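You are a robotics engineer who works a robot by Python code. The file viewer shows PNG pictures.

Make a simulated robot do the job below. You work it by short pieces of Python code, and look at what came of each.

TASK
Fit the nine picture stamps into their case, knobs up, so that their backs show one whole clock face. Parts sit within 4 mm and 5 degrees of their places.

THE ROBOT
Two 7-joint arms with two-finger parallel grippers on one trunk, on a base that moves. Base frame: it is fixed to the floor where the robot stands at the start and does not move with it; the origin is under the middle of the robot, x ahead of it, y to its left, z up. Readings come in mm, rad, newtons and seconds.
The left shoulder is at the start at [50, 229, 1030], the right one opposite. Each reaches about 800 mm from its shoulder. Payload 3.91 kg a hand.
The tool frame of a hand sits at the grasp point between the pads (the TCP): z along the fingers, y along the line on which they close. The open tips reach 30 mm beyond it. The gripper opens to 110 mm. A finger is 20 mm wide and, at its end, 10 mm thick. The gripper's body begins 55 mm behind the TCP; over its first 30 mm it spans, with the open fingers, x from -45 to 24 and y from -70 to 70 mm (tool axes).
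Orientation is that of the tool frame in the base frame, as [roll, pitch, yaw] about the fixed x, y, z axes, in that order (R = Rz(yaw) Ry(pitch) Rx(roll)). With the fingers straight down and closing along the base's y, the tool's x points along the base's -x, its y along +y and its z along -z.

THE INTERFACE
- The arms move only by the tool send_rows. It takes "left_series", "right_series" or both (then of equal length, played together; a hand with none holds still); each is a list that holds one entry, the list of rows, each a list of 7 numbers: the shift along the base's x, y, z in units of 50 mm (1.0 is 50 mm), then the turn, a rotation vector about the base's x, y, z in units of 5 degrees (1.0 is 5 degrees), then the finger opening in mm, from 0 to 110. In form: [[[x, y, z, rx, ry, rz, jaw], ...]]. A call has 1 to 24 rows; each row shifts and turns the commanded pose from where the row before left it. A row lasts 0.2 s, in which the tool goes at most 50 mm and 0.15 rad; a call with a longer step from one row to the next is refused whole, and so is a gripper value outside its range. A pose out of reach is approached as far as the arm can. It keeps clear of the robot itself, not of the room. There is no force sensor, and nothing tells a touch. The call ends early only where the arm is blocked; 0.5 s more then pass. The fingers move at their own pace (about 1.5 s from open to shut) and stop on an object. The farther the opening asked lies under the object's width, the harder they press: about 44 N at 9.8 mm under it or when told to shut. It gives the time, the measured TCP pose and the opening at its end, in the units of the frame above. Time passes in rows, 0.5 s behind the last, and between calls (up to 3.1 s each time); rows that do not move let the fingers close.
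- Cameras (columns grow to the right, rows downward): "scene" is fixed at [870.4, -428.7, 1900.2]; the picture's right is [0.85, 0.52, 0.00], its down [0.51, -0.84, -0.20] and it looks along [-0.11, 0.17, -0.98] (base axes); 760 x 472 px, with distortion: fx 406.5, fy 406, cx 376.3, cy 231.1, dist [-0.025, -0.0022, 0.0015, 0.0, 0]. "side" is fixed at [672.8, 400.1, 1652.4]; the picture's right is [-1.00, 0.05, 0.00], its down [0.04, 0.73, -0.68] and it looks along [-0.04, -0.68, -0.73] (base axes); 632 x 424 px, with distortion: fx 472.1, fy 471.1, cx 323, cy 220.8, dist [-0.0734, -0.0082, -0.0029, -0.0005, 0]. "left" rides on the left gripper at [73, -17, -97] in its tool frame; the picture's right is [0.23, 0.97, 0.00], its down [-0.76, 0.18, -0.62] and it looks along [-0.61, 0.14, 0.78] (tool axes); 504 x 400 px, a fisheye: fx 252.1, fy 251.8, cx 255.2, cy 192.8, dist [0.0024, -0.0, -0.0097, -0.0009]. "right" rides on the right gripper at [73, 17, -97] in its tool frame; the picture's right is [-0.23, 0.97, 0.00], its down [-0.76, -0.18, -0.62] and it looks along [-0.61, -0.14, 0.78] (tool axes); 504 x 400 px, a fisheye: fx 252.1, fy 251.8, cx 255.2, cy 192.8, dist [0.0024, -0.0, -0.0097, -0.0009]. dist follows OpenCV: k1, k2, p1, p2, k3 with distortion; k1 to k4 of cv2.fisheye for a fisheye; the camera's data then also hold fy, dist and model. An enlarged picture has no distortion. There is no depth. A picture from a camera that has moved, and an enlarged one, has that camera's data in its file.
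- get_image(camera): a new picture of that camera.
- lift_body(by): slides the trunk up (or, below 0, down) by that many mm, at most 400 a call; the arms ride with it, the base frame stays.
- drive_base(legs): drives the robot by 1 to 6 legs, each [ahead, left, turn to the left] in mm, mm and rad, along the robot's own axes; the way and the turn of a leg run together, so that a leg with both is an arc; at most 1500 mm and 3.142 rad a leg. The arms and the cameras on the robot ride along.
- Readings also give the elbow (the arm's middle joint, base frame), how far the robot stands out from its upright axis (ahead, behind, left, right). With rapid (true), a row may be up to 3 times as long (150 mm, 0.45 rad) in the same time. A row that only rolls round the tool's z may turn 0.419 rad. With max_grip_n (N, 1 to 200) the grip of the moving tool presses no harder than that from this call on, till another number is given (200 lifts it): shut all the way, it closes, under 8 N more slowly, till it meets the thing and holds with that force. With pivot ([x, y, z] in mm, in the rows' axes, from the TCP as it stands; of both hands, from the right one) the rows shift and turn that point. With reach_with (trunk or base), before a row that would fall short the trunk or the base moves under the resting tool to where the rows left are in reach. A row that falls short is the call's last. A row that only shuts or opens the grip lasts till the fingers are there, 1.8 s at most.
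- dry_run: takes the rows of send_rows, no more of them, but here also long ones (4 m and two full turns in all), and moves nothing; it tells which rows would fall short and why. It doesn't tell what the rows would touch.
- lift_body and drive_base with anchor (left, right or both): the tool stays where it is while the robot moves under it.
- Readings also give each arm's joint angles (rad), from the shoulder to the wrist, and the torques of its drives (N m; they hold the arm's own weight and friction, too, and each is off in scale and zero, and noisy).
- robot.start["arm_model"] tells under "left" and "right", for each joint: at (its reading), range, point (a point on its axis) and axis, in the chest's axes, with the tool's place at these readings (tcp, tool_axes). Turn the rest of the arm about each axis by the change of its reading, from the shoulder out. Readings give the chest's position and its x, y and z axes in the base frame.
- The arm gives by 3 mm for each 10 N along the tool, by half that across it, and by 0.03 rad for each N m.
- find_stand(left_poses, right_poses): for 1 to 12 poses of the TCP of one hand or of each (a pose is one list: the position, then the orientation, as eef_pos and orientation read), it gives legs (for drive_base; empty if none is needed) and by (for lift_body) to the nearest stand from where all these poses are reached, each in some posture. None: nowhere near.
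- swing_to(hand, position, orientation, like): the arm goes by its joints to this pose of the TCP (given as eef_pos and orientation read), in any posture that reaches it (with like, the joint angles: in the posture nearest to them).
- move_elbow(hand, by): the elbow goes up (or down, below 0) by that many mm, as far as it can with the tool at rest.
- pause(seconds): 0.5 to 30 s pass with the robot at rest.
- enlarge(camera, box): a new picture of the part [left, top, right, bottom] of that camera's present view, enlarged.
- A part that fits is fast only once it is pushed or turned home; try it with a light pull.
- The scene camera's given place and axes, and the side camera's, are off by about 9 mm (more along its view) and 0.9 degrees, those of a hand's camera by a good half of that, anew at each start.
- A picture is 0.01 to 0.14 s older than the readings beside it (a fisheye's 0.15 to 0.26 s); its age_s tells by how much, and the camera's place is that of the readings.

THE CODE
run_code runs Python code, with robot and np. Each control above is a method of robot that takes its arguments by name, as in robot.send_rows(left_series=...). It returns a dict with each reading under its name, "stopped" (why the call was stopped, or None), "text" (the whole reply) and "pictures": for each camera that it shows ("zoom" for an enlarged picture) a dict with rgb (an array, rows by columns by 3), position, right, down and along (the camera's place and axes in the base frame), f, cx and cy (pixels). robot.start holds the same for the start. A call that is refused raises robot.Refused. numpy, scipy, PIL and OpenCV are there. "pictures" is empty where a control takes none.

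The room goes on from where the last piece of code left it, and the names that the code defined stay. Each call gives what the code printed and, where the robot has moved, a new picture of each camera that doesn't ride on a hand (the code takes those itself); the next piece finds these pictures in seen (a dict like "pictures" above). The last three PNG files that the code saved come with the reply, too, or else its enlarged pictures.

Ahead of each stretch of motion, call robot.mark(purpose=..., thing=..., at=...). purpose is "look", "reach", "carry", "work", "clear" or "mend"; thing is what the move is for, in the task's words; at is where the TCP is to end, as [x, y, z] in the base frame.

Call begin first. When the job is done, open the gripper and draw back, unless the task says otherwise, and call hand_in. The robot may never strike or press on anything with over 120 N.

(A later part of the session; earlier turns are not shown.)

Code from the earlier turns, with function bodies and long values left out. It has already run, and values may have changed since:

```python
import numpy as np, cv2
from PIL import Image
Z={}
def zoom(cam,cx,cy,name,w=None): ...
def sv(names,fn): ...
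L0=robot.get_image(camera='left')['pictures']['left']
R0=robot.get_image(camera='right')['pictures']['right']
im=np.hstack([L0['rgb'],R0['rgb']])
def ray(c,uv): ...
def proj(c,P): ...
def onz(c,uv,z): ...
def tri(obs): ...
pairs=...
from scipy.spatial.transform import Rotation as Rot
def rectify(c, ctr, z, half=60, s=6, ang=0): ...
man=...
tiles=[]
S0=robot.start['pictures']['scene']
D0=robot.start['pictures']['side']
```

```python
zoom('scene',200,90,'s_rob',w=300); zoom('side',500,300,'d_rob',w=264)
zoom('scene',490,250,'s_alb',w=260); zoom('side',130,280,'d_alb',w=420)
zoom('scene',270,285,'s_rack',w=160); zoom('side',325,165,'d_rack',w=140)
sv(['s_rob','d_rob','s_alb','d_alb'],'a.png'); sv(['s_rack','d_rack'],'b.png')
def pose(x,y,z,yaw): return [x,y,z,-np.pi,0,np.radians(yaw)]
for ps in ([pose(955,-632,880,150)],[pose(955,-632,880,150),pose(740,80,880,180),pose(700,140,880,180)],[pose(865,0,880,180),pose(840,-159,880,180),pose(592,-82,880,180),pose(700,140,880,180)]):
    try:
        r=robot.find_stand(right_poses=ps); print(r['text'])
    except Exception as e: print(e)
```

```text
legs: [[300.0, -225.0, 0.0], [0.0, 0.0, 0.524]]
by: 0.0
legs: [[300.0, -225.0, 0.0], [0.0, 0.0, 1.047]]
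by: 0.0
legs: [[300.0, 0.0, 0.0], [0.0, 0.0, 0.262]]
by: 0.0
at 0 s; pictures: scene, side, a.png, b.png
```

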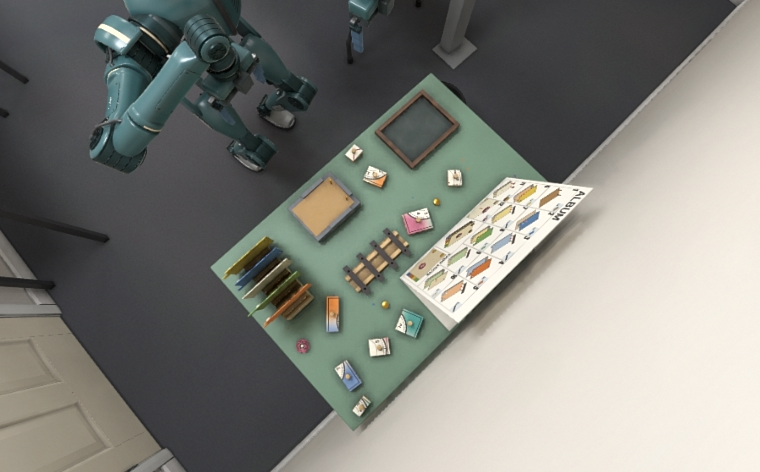

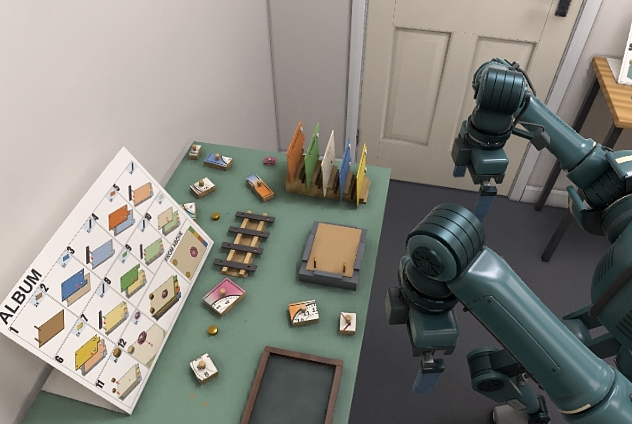

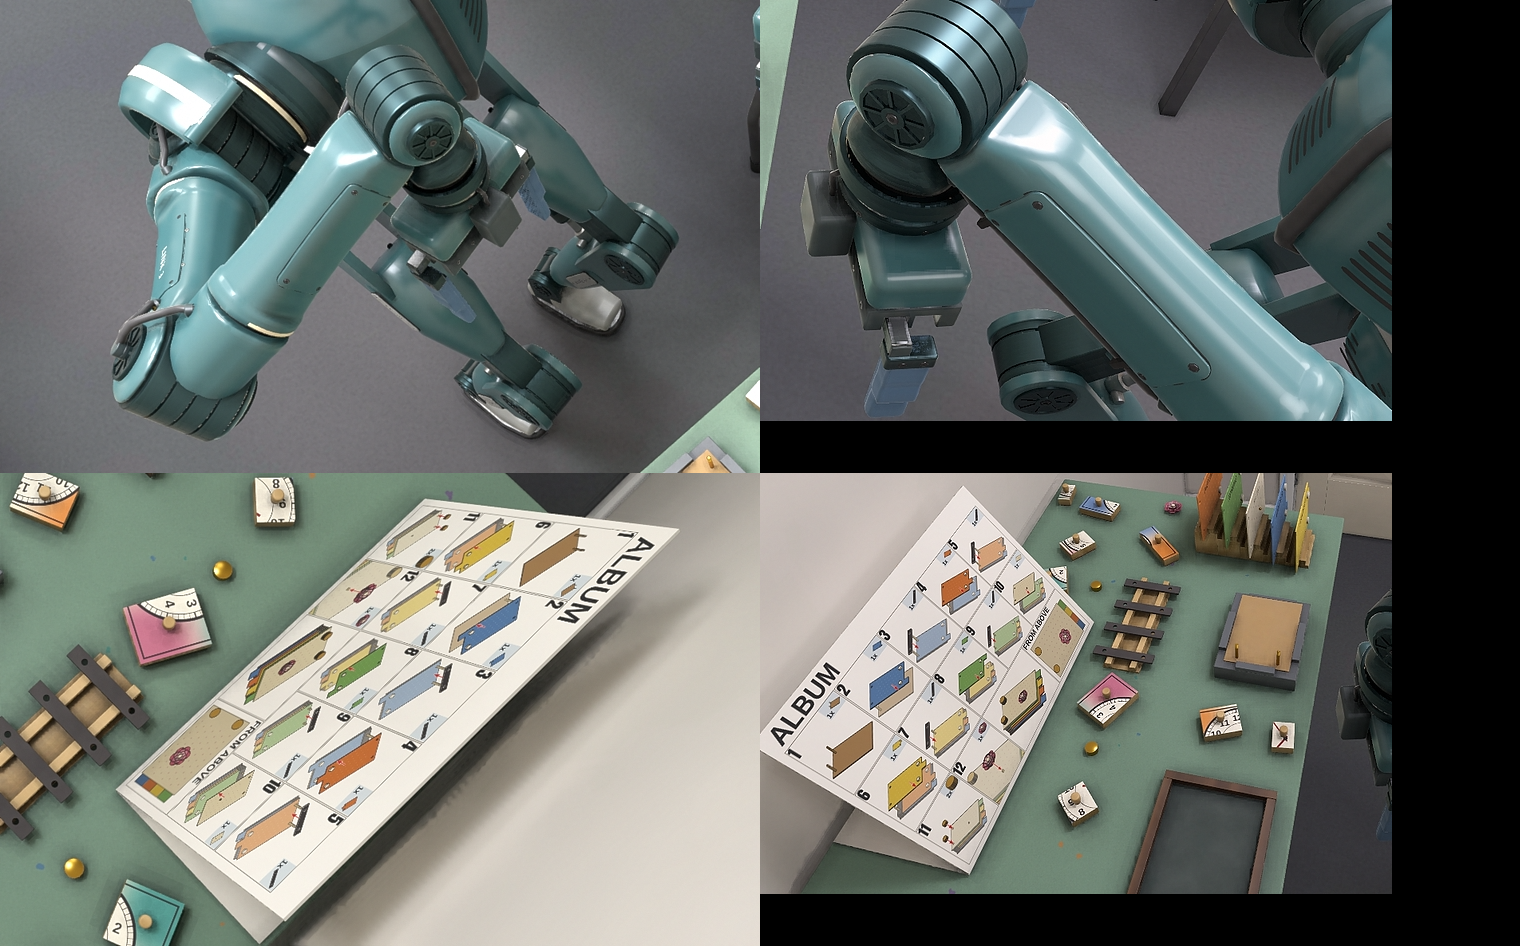

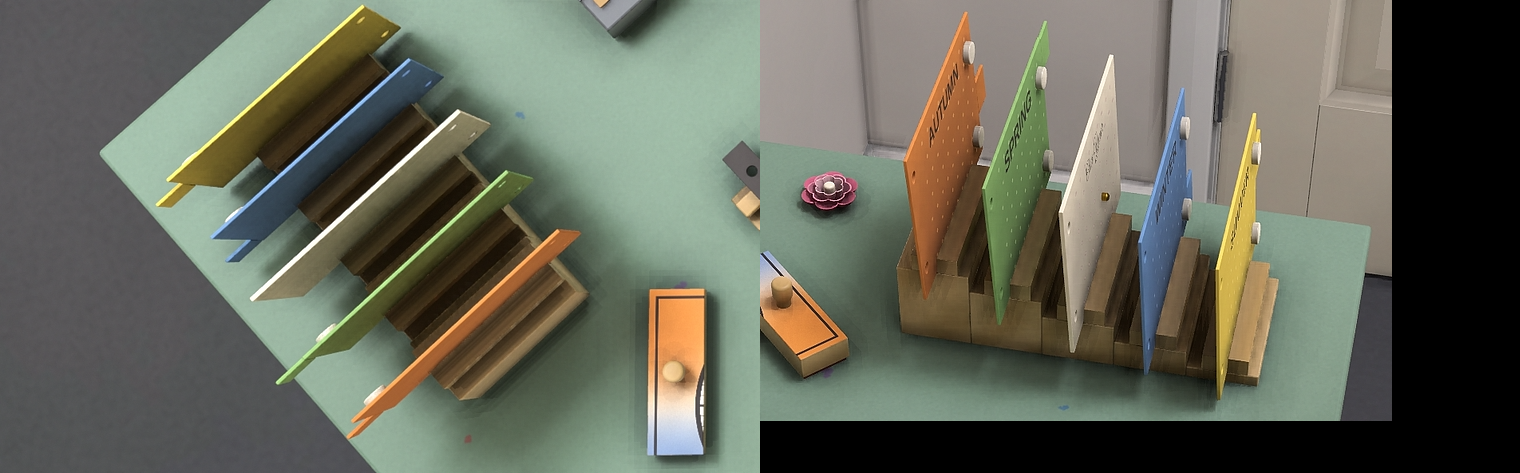

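```python
def T(p):
    p=np.array(p,float); d=p[...,:2]-np.array([644,254.]); a=np.radians(-15)
    return np.stack([d@np.array([np.sin(a),-np.cos(a)]),d@np.array([np.cos(a),np.sin(a)])],-1)
pp={'alb_top_right':('s_alb',(285,447),'d_alb',(204,13)),
'alb_bot_right':('s_alb',(117,319),'d_alb',(333,144)),
'alb_bot_left':('s_alb',(425,27),'d_alb',(209,401)),
'orange_topL':('s_rack',(581,232),'d_rack',(146,161)),
'orange_topR':('s_rack',(351,421),'d_rack',(207,12)),
'green_topR':('s_rack',(278,383),'d_rack',(286,21)),
'white_topR':('s_rack',(251,298),'d_rack',(352,55)),
'yel_topR':('s_rack',(167,180),'d_rack',(495,114)),
'yel_topL':('s_rack',(362,6),'d_rack',(458,268)),
'tabFR':('s_rack',(100,153),'d_rack',(609,227)),
'knee':('s_rob',(663,218),'d_rob',(250,325)),
}
for k,(a,p,b,q) in pp.items():
    P,e=tri([(Z[a],p),(Z[b],q)]); print(k,P,e,T(P))
print('alb back right foot',T(onz(Z['s_alb'],[(259,470)],829)))
print('alb topleft',T(onz(Z['s_alb'],[(679,56)],1060)))
print('wall-floor',T(onz(S0,[(285,462),(330,420),(570,182),(740,8)],0)),T(onz(S0,[(290,466),(335,423),(575,184),(745,8)],100)))
print('table legs', T(onz(R0,[((1382-1008)/2,163/2),((1700-1008)/2,178/2)],0)))
for k,(v,p) in man.items(): print(k,T(onz(Z[v],p,847).mean(0)))
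print(T([0,0]))
for cam,c in (('scene',S0),('side',D0)):
    for h in ('left','right'):
        P=np.array(robot.start[h+'_eef_pos'])
        uv=proj(c,P+[0,0,0])[0]; print(cam,h,uv)
        zoom(cam,uv[0],uv[1],cam+'_'+h)
sv(['scene_left','scene_right','side_left','side_right'],'a.png')
```

```text
alb_top_right [1019.5 -355.1 1081.9] [4.5, 4.5] [491.1 520.4]
alb_bot_right [ 878.5 -314.4  844.8] [4.8, 4.8] [488.4 373.6]
alb_bot_left [988.5  80.7 832.4] [4.7, 4.7] [ 78.2 377.6]
orange_topL [ 709.1 -444.1  976. ] [1.0, 1.0] [657.5 243.6]
orange_topR [ 670.2 -573.7  976.6] [4.2, 4.2] [792.7 239.6]
green_topR [ 627.1 -579.2  965. ] [3.6, 3.6] [809.2 199.3]
white_topR [ 591.6 -553.7  959.4] [4.0, 4.0] [793.7 158.4]
yel_topR [ 513.3 -531.   933.2] [4.0, 4.0] [792.1  77. ]
yel_topL [ 546.8 -405.6  932.4] [4.2, 4.2] [662.3  76.8]
tabFR [ 435.7 -548.8  832.8] [4.8, 4.8] [829.3   6.6]
knee [380.5  22.5 881. ] [4.0, 4.0] [ 291.8 -194.6]
alb back right foot [[491.5 551.8]]
alb topleft [[ 71.3 525.3]]
wall-floor [[ 1311.1   570.2]
 [ 1055.7   578.3]
 [ -536.2   588.9]
 [-2038.7   590.4]] [[ 1268.9   586.3]
 [ 1024.7   591.5]
 [ -486.    601.4]
 [-1921.2   598.9]]
table legs [[813.4  55.4]
 [ 40.1  56.5]]
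A [339.7  33. ]
B [345.  123.6]
C [191.  275.8]
D [349.3 292.1]
E [677.8 314.7]
F [552.9 466.5]
G [648.5 455.5]
H [751.5 452. ]
I [776.6 526.9]
[ 412.  -556.3]
scene left [371.3  25.6]
scene right [240.5  98.2]
side left [421.9 340.3]
side right [476.  189.3]
at 0 s; pictures: a.png
```

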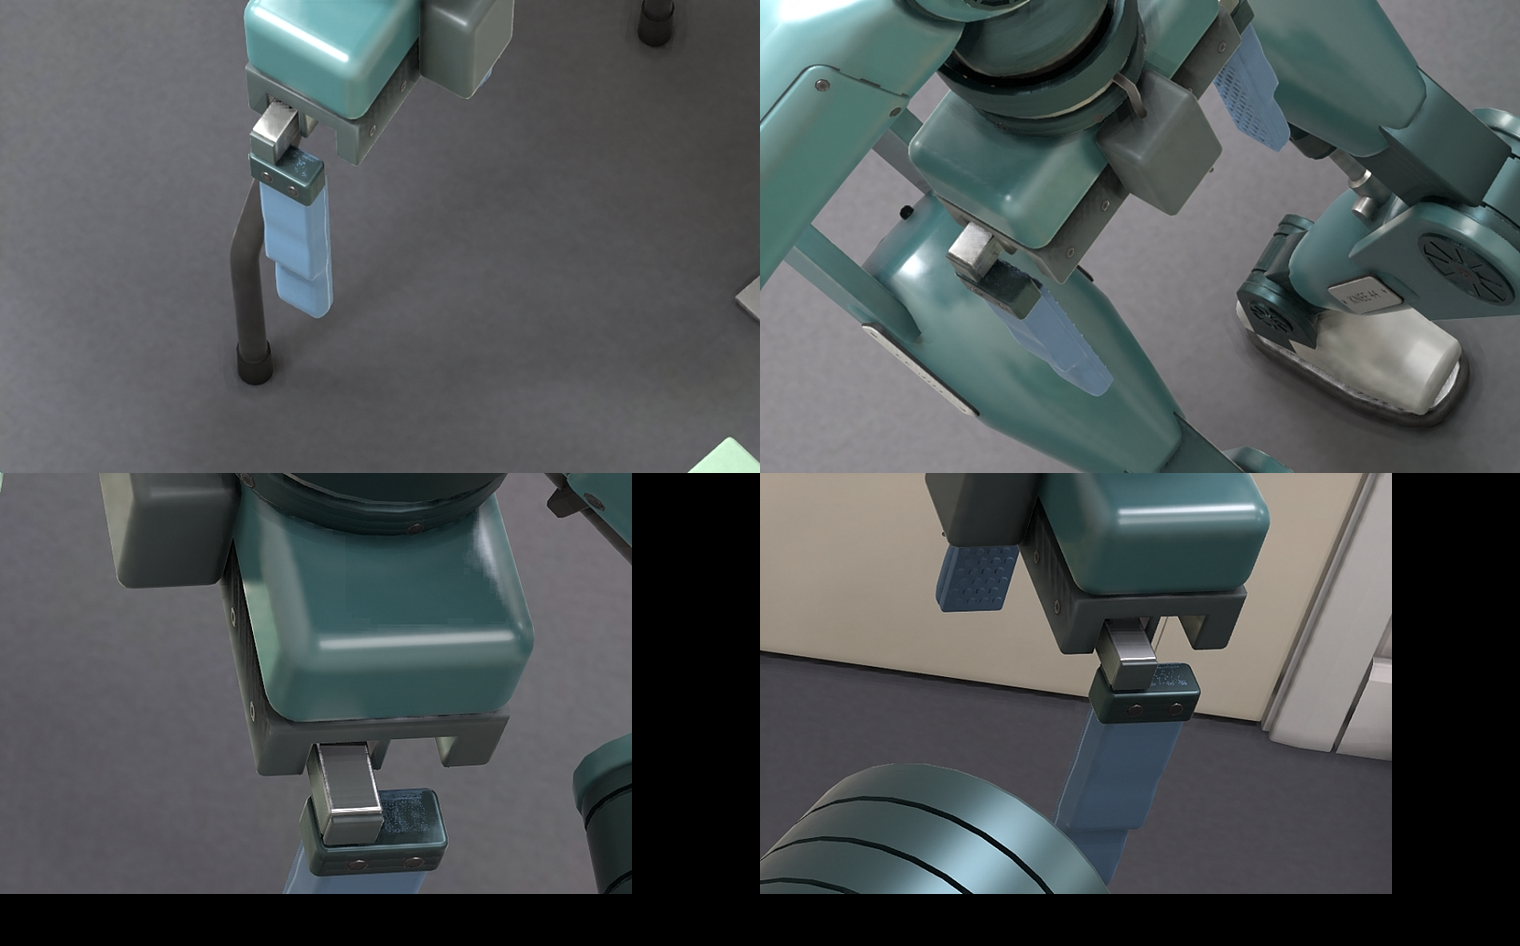

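```python
def RM(rpy): return Rot.from_euler('xyz',rpy).as_matrix()
def draw_fingers(c,pos,R,op,img=None,k=1):
    img=c['rgb'].copy() if img is None else img
    for s in (-1,1):
        pts=np.array([[x,s*y,z] for z in (30,0) for x,y in ((-10,op/2),(10,op/2),(10,op/2+10),(-10,op/2+10))])
        uv=(proj(c,pos+pts@R.T)+0.5)*k-0.5
        for i,j in [(0,1),(1,2),(2,3),(3,0),(0,4),(1,5),(2,6),(3,7)]:
            if np.abs(uv[[i,j]]).max()<1e4: cv2.line(img,tuple(np.round(uv[i]*16).astype(int).tolist()),tuple(np.round(uv[j]*16).astype(int).tolist()),(255,0,0),1,cv2.LINE_AA,4)
    return img
st=robot.start
zoom('side',425,375,'side_left')
for h in('left','right'):
    zoom(h,252,170,'hz_'+h,w=300)
ims=[]
for n in ['scene_left','scene_right','side_left','side_right','hz_left','hz_right']:
    h=n.split('_')[1]
    Z['t_'+n]=dict(rgb=draw_fingers(Z[n],np.array(st[h+'_eef_pos']),RM(st[h+'_orientation']),110))
sv(['t_scene_left','t_scene_right','t_side_left','t_side_right'],'a.png')
sv(['t_hz_left','t_hz_right'],'b.png')
print({a:(b if a!='rgb' else b.shape) for a,b in Z['hz_right'].items()})
# trunk front on plane y=0
for uv in [(592,290),(596,265),(605,250),(600,310),(615,330)]:
    d=ray(D0,uv)[0]; 
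    print(uv,[D0['position']+d*(yy-D0['position'][1])/d[1] for yy in (0,60,120)])
```

```text
{'position': array([ 300.1, -167.2, 1189.7]), 'right': array([ 0.2,  1. , -0. ]), 'down': array([ 0.8, -0.2,  0.6]), 'along': array([ 0.6, -0.1, -0.8]), 'f': 323.4, 'cx': 259.0, 'cy': 296.8, 'age_s': 0.163, 'rgb': (504, 504, 3)}
(592, 290) [array([ 214.1,    0. , 1033. ]), array([ 282.9,   60. , 1125.9]), array([ 351.7,  120. , 1218.8])]
(596, 265) [array([ 238.1,    0. , 1101.1]), array([ 303.3,   60. , 1183.8]), array([ 368.5,  120. , 1266.5])]
(605, 250) [array([ 240. ,    0. , 1136.8]), array([ 304.9,   60. , 1214.1]), array([ 369.8,  120. , 1291.4])]
(600, 310) [array([169.5,   0. , 967.8]), array([ 245. ,   60. , 1070.4]), array([ 320.5,  120. , 1173.1])]
(615, 330) [array([102.3,   0. , 890.1]), array([ 187.8,   60. , 1004.4]), array([ 273.4,  120. , 1118.7])]
at 0 s; pictures: a.png, b.png
```

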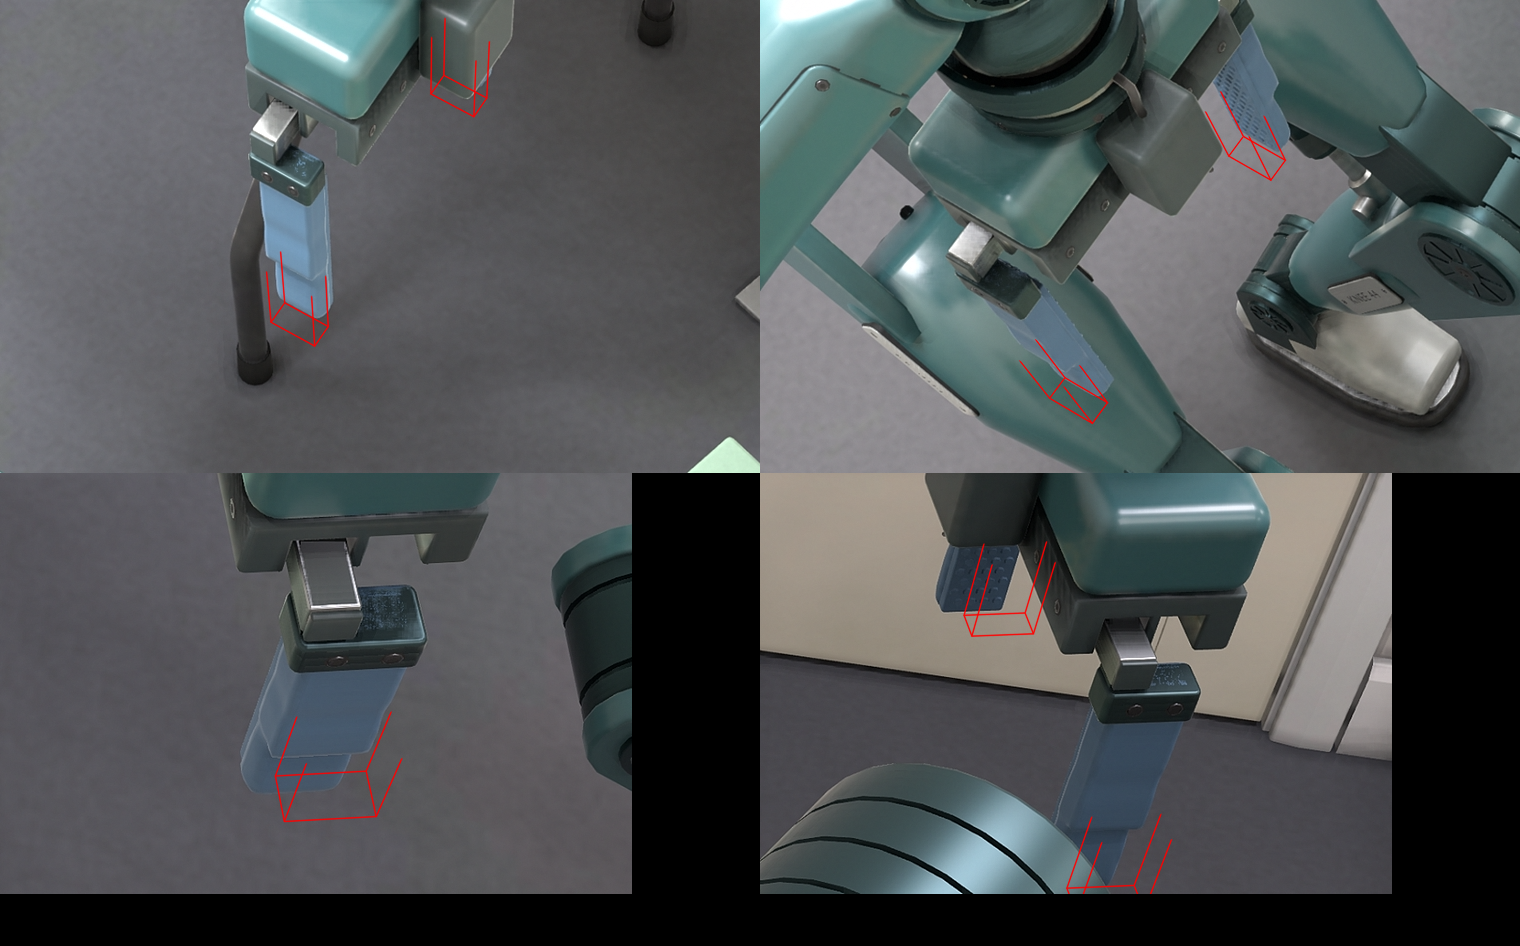

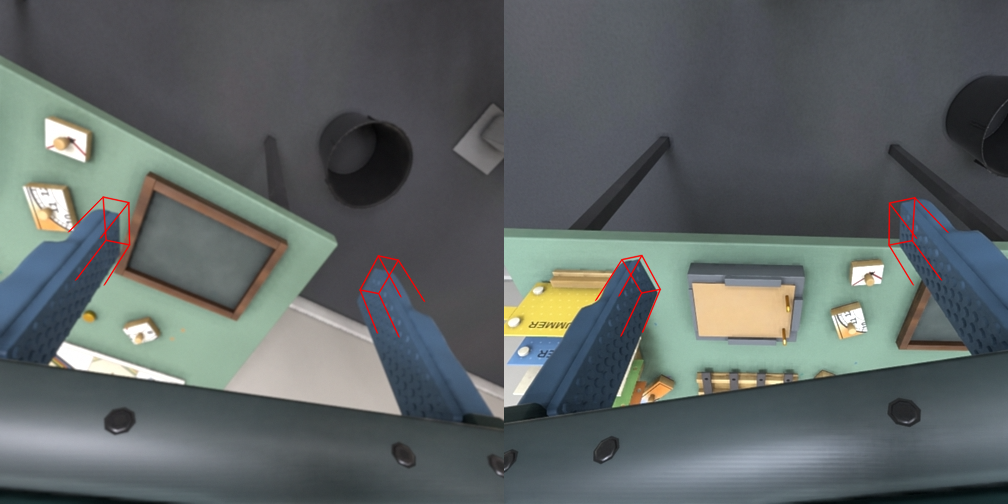

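```python
def toolpose(r,h): return np.array(r[h+'_eef_pos'],float),RM(r[h+'_orientation'])
def zoomP(cam,base,P,name,w):
    uv=proj(base,P)[0]
    W,H=(760,472) if cam=='scene' else (632,424) if cam=='side' else (504,400)
    l=min(max(uv[0]-w/2,0),W-w); t=min(max(uv[1]-w/2,0),H-w)
    r=robot.enlarge(camera=cam,box=[int(round(l)),int(round(t)),int(round(l+w)),int(round(t+w))])
    Z[name]=r['pictures']['zoom']; Z[name]['cam']=cam; return r
p,R=toolpose(st,'right')
r=zoomP('right',R0,p+R@[0,-57,18],'rf1',84); print(r['text'])
zoomP('right',R0,p+R@[0,57,18],'rf2',84)
zoomP('right',R0,[630,-95,846],'r0_AB',84)
zoomP('right',R0,[600,-260,846],'r0_tray',110)
for n in ['rf1','rf2']:
    Z['t_'+n]=dict(rgb=cv2.resize(Z[n]['rgb'],None,fx=1.5,fy=1.5,interpolation=cv2.INTER_CUBIC))
    print(n,Z[n]['f'],Z[n]['rgb'].shape,Z[n]['along'],Z[n]['position'])
sv(['t_rf1','t_rf2'],'a.png'); sv(['r0_AB','r0_tray'],'b.png')
```

```text
5.06 times; it has an f, cx and cy of its own
rf1 1275.7 (504, 504, 3) [ 0.6 -0.1 -0.8] [ 300.1 -167.2 1189.7]
rf2 1170.8 (504, 504, 3) [ 0.6 -0.1 -0.8] [ 300.1 -167.2 1189.7]
at 0 s; pictures: a.png, b.png
```

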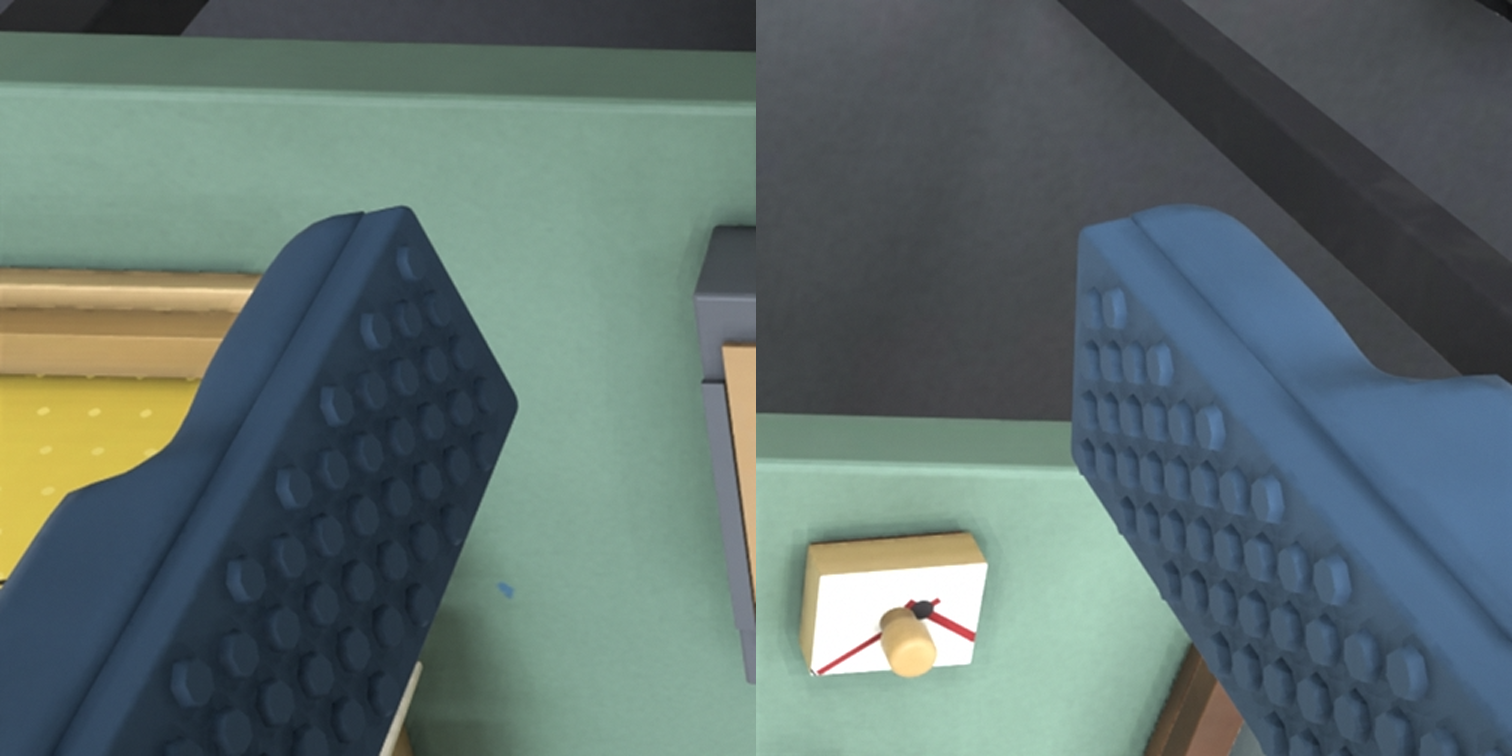

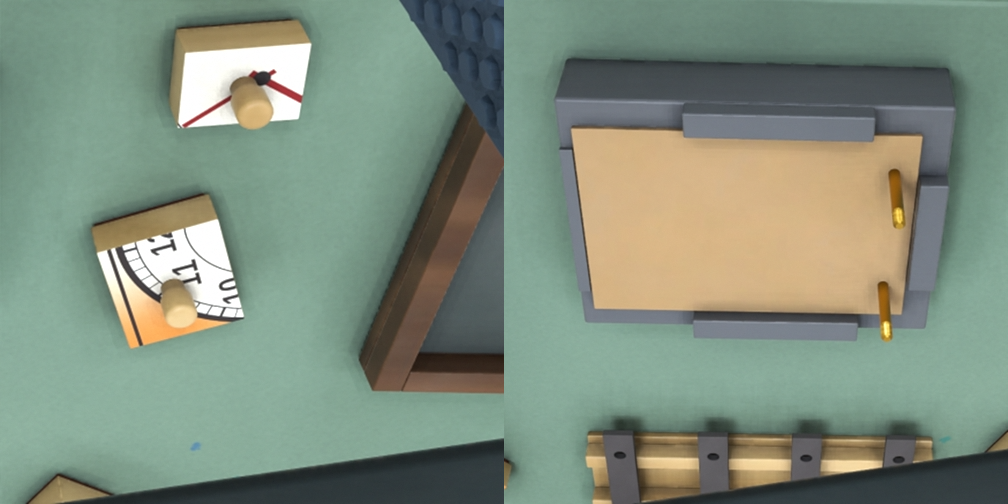

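```python
import copy,time
PAR={};PRI={};OBS={}
def addpar(n,v,sig=None,mean=None):
    PAR[n]=np.atleast_1d(np.array(v,float)).copy()
    s=np.broadcast_to(np.array(1e3 if sig is None else sig,float),PAR[n].shape).copy()
    PRI[n]=(PAR[n].copy() if mean is None else np.atleast_1d(np.array(mean,float)),s)
for c in('scene','side'): addpar('cam_'+c,np.zeros(6),[5,5,8,.01,.01,.01])
for c in('left','right'): addpar('cam_'+c,np.zeros(6),[3,3,4,.006,.006,.006])
def rv(v): return cv2.Rodrigues(np.array(v,float))[0]
def cc(c,P=None,own=False):
    # corrected camera; own=True: without the reading-noise term (for things that ride on the tool)
    P=PAR if P is None else P
    d=P['cam_'+c['cam']]; M=np.stack([c['right'],c['down'],c['along']],1)
    pos=c['position']+M@d[:3]; M=M@rv(d[3:])
    if c.get('pose') and not own:
        e=P[c['pose']]; Q=rv(e[3:]); pos=c['tp']+e[:3]+Q@(pos-c['tp']); M=Q@M
    o=dict(c); o.update(position=pos,right=M[:,0],down=M[:,1],along=M[:,2]); return o
def vkeys(c,own=False): return ['cam_'+c['cam']]+([c['pose']] if c.get('pose') and not own else [])
def tag(c,cam,r=None,pose=None):
    c['cam']=cam
    if r is not None:
        c['tp'],c['tR']=toolpose(r,cam); c['op']=r[cam+'_opening']; c['pose']=pose
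        if pose not in PAR: addpar(pose,np.zeros(6),[.5,.5,.5,.001,.001,.001])
    return c
for n in list(Z):
    if n.startswith(('s_','scene_')): tag(Z[n],'scene')
    if n.startswith(('d_','side_')): tag(Z[n],'side')
tag(S0,'scene');tag(D0,'side');tag(R0,'right',st,'pR0');tag(L0,'left',st,'pL0')
for n in ['rf1','rf2','r0_AB','r0_tray']: tag(Z[n],'right',st,'pR0')
def solve(iters=8,free=None,obs=None,verbose=False):
    names=[n for n in PAR if free is None or n in free]; idx={};k=0
    for n in names: idx[n]=np.arange(k,k+len(PAR[n])); k+=len(PAR[n])
    O=[o for n,o in OBS.items() if (obs is None or n in obs) and any(b in idx for b in o['keys'])]
    for it in range(iters):
        H=np.zeros((k,k));g=np.zeros(k);cost=0
        for n in names:
            m,s=PRI[n]; H[idx[n],idx[n]]+=1/s**2; g[idx[n]]+=(PAR[n]-m)/s**2
        for o in O:
            r=o['f'](PAR); ks=[b for b in dict.fromkeys(o['keys']) if b in idx]; J=[]
            for b in ks:
                for j in range(len(PAR[b])):
                    v=PAR[b][j]; PAR[b][j]=v+1e-5; J.append((o['f'](PAR)-r)/1e-5); PAR[b][j]=v
            J=np.array(J).T; w=1/np.sqrt(1+(r/2)**2) if it<3 else 1/(1+(r/2.5)**2); ii=np.concatenate([idx[b] for b in ks])
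            H[np.ix_(ii,ii)]+=J.T@(J*w[:,None]); g[ii]+=J.T@(w*r); cost+=(w*r*r).sum()
        d=-np.linalg.solve(H,g)
        for n in names: PAR[n]+=d[idx[n]]
    C=np.linalg.inv(H); global SD
    SD={n:np.sqrt(np.diag(C)[idx[n]]) for n in names}
    return cost
def axes(th): return np.array([np.sin(th),-np.cos(th),0]),np.array([np.cos(th),np.sin(th),0])
SG=np.array([(-1,1),(1,1),(1,-1),(-1,-1)])  # TL,TR,BR,BL ; edges: top,right,bottom,left
def rect(p,d,z):
    rt,up=axes(p[2]); return np.array([p[0],p[1],z])+SG[:,:1]*d[0]/2*rt+SG[:,1:]*d[1]/2*up
def corners(o,P=None):
    P=PAR if P is None else P
    if o=='case': return rect(P['case'],P['dim_case'],P['zrim'][0])
    if o=='caseo': return rect(P['case'],P['dim_case']+2*P['wall'][0],P['zrim'][0])
    z=P['ztop'][0]+(P['floor'][0] if o[1]=='p' else 0)
    return rect(P[o],P['dim_'+o[0]],z)
def okeys(o):
    if o in('case','caseo'): return ['case','dim_case','zrim','wall']
    return [o,'dim_'+o[0],'ztop']+(['floor'] if o[1]=='p' else [])
UP=dict(A=-7.6,B=-81.5,C=-58.8,D=47.3,E=122,F=98.7,G=-143.3,H=-113.5,I=82.2)
DIM=dict(A=(39.5,30),B=(53.7,43),C=(35.8,44.7),D=(54.1,67.9),E=(30.2,88.1),F=(55.1,54),G=(39.7,49.2),H=(66.2,33.6),I=(21.7,43))
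addpar('ztop',846,20);addpar('zrim',847,20);addpar('wall',11,5);addpar('floor',3,3);addpar('ztab',829,20);addpar('hknob',16,5)
addpar('case',[700,73.5,np.radians(-15)],[50,50,.3]);addpar('dim_case',[166,128],20)
for k,(v,p) in man.items():
    P=onz(Z[v],p,847).mean(0); addpar(k+'0',[P[0],P[1],np.radians(UP[k])],[50,50,.3]); addpar('dim_'+k,DIM[k],10)
def addpt(name,c,fn,keys,uv,sig,own=False):
    uv=np.array(uv,float).reshape(-1,2)
    OBS[name]=dict(keys=vkeys(c,own)+keys,f=lambda P:((proj(cc(c,P,own),fn(P))-uv)/sig).ravel())
def addcorners(v,o,uv,sig=2):
    c=Z[v]; uv=np.array(uv,float); pr=proj(c,corners(o)); pr=pr-pr.mean(0)+uv.mean(0)
    order=[np.argmin(np.linalg.norm(uv-q,axis=1)) for q in pr]; assert len(set(order))==4
    addpt('m_'+v+o,c,lambda P:corners(o,P),okeys(o),uv[order],sig)
for k,(v,p) in man.items(): addcorners(v,k+'0',p)
addcorners('d_AB','A0',[(526,305),(433,298),(440,193),(529,199)])
addcorners('d_AB','B0',[(308,229),(150,256),(130,145),(285,119)])
addcorners('d_D','D0',[(313,318),(202,232),(347,104),(457,185)])
addcorners('d_HI','H0',[(418,222),(281,189),(319,142),(452,173)])
addcorners('d_C','C0',[(230,197),(332,138),(396,244),(291,305)])
addcorners('d_E','E0',[(384,143),(443,116),(550,231),(487,258)])
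addcorners('d_HI','G0',[(199,334),(299,285),(350,336),(252,386)])
addcorners('r0_AB','A0',[(186,52),(311,43),(300,120),(179,128)])
addcorners('r0_AB','B0',[(98,251),(218,218),(244,319),(131,348)])
cs=np.array([(235,127),(876,299),(738,792),(95,620)]); cw=np.c_[690+(499.5-cs[:,1])/4,70+(499.5-cs[:,0])/4,[847]*4]
addcorners('s_case','case',proj(Z['s_case'],cw))
# fingertips of the right hand
addpar('tip',[10,0.3,30],[.7,.5,.3])
def tipf(c,sx,sy): return lambda P: c['tp']+c['tR']@np.array([sx*P['tip'][0],sy*(c['op']/2+P['tip'][1]),P['tip'][2]])
for v,sx,sy,uv in [('rf1',1,-1,(407,204)),('rf1',-1,-1,(520,407)),('rf2',1,1,(323,229)),('rf2',-1,1,(315,461))]:
    addpt(f'tip{v}{sx}',Z[v],tipf(Z[v],sx,sy),['tip'],(np.array(uv)+.5)/1.5-.5,2.5,own=True)
# fingertips in the fixed cameras
pR,RR=toolpose(st,'right');pL,RL=toolpose(st,'left')
def fixedtip(name,v,p,R,loc,uv,sig): addpt(name,Z[v],lambda P:p+R@np.array(loc,float),[],uv,sig)
fixedtip('f1','side_right',pR,RR,[-10,-55,30],(182,139),4);fixedtip('f2','side_right',pR,RR,[10,-55,30],(242,137),4)
fixedtip('f3','scene_right',pR,RR,[-10,55,30],(517,153),4)
fixedtip('f4','scene_left',pL,RL,[-10,-55,30],(335,303),6)
print(solve(10))
np.set_printoptions(precision=3)
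for n in PAR: print(n,PAR[n],SD[n])
for n,o in OBS.items(): print(n,np.round(o['f'](PAR),1))
```

```text
27.63378171799824
cam_scene [-2.481  0.52  -4.941 -0.011  0.    -0.002] [3.77  3.978 4.824 0.004 0.004 0.003]
cam_side [ 4.785  1.168  0.103 -0.008  0.006 -0.001] [3.254 2.266 4.258 0.002 0.003 0.003]
cam_left [0. 0. 0. 0. 0. 0.] [3.    3.    4.    0.006 0.006 0.006]
cam_right [-1.91  -2.864  5.784 -0.006  0.002  0.004] [0.688 0.607 1.177 0.004 0.004 0.002]
pR0 [ 0.126  0.037  0.114  0.    -0.     0.   ] [0.491 0.49  0.496 0.001 0.001 0.001]
pL0 [0. 0. 0. 0. 0. 0.] [0.5   0.5   0.5   0.001 0.001 0.001]
ztop [817.858] [2.229]
zrim [845.897] [19.27]
wall [11.] [5.]
floor [3.] [3.]
ztab [829.] [20.]
hknob [16.] [5.]
case [704.345  61.166  -0.265] [3.662 9.139 0.007]
dim_case [165.699 127.75 ] [3.308 2.634]
A0 [585.198 -86.262  -0.136] [1.251 1.295 0.009]
dim_A [40.704 31.028] [0.493 0.485]
B0 [ 673.571 -115.267   -1.428] [1.599 1.446 0.007]
dim_B [55.059 44.543] [0.568 0.526]
C0 [865.538  -1.597  -1.012] [2.55  2.166 0.01 ]
dim_C [36.65  45.589] [0.559 0.645]
D0 [ 839.761 -163.44     0.84 ] [2.399 1.915 0.008]
dim_D [56.291 70.262] [0.696 0.692]
E0 [ 775.075 -496.406    2.132] [2.423 2.66  0.008]
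dim_E [30.821 90.485] [0.656 0.866]
F0 [ 959.568 -412.084    1.723] [3.217 2.677 0.011]
dim_F [56.965 55.733] [0.929 0.92 ]
G0 [ 923.121 -504.451   -2.489] [3.128 2.973 0.011]
dim_G [41.814 50.316] [0.742 0.696]
H0 [ 892.423 -606.606   -1.973] [3.142 3.394 0.01 ]
dim_H [69.105 35.148] [0.777 0.73 ]
I0 [ 960.681 -651.756    1.433] [3.558 3.765 0.017]
dim_I [22.464 44.581] [0.836 0.86 ]
tip [ 9.826  0.664 29.916] [0.174 0.451 0.298]
m_s_ABA0 [-0.2  0.1  0.1  0.8 -0.2  0.1 -0.   0.1]
m_s_ABB0 [-0.9  1.1  0.1 -0.3  0.2  0.4  0.3 -0. ]
m_s_CDC0 [ 0.5 -0.4  1.  -0.5 -0.2 -0.3 -0.  -0.2]
m_s_CDD0 [-0.3 -1.   0.4  0.  -0.2  0.8  0.1  0.4]
m_s_EGE0 [ 0.2  0.5 -0.2  0.  -0.2 -0.4  0.1  0. ]
m_s_FGF0 [ 0.2  0.5  0.4 -0.3 -0.2 -0.3 -0.4  0. ]
m_s_FGG0 [ 0.2  0.5  0.3 -0.3 -0.1 -1.1 -0.7  0.1]
m_s_HIH0 [ 0.2  0.8 -0.6 -0.4 -0.7  0.2  0.7 -0.7]
m_s_HII0 [-0.2  0.6  0.4 -0.4 -0.   0.  -0.2 -0.2]
m_d_ABA0 [ 0.1  0.2 -0.3  0.1  0.3  0.3 -0.   0.1]
m_d_ABB0 [ 0.   0.4  0.1  0.3  0.8 -0.2 -0.1  0.2]
m_d_DD0 [-0.4 -0.1  0.4 -0.3  0.4  0.6 -0.2  0.2]
m_d_HIH0 [ 0.3  0.2 -0.3  0.9 -1.1 -0.2  0.6 -0.6]
m_d_CC0 [ 0.4 -0.5  0.4 -0.8 -0.6 -0.6 -0.1  0.5]
m_d_EE0 [-0.2 -0.1  0.3  1.  -0.5 -0.3  0.3 -0.2]
m_d_HIG0 [ 0.3 -0.  -0.2 -1.1 -1.4 -0.2  0.4  0.5]
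m_r0_ABA0 [-0.5 -0.6 -0.  -0.1  0.2  0.4  0.4  0. ]
m_r0_ABB0 [ 0.1 -0.1  0.1  0.5 -0.   0.5  0.1 -0.1]
m_s_casecase [ 0.4 -0.1  0.  -0.3 -0.3  0.  -0.1  0.4]
tiprf11 [ 0.1 -0.1]
tiprf1-1 [ 0.  -0.3]
tiprf21 [-0.1 -0.1]
tiprf2-1 [-0.2  0.2]
f1 [-0.3 -0.3]
f2 [ 0.  -0.3]
f3 [ 0.4 -0.2]
f4 [ 0.1 -0.6]
at 0 s; pictures: none, as the robot has not moved
```

```python
def hz(cam,base,P,name,w,r,pose):
    zoomP(cam,cc(base),P,name,w); tag(Z[name],cam,r,pose); return Z[name]
hz('left',L0,pL+RL@[0,-57,18],'lf1',84,st,'pL0');hz('left',L0,pL+RL@[0,57,18],'lf2',84,st,'pL0')
hz('left',L0,[620,-100,818],'l0_AB',100,st,'pL0');hz('left',L0,[705,70,818],'l0_case',140,st,'pL0');hz('left',L0,[865,0,818],'l0_C',84,st,'pL0')
PAR['zrim'][:]=819; PRI['zrim']=(np.array([819.]),np.array([5.])); solve(4)
def overlay(v,objs,k=1.5,extra=None,own=False):
    c=cc(Z[v]); img=cv2.resize(c['rgb'],None,fx=k,fy=k,interpolation=cv2.INTER_CUBIC)
    polys=[corners(o) if isinstance(o,str) else o for o in objs]
    for Q in polys:
        if ((Q-c['position'])@c['along']).min()<10: continue
        uv=(proj(c,Q)+.5)*k-.5
        if np.abs(uv).max()<2e4: cv2.polylines(img,[np.round(uv*16).astype(np.int32)],True,(255,0,0),1,cv2.LINE_AA,4)
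    Z['t_'+v]=dict(rgb=img); return 't_'+v
for n in ['lf1','lf2']: overlay(n,[])
sv(['t_lf1','t_lf2'],'a.png')
ALL0=[k+'0' for k in 'ABCDEFGHI']+['case','caseo']
sv([overlay(v,ALL0) for v in ['l0_AB','l0_case','l0_C','r0_AB']],'b.png')
```

```text
at 0 s; pictures: a.png, b.png
```

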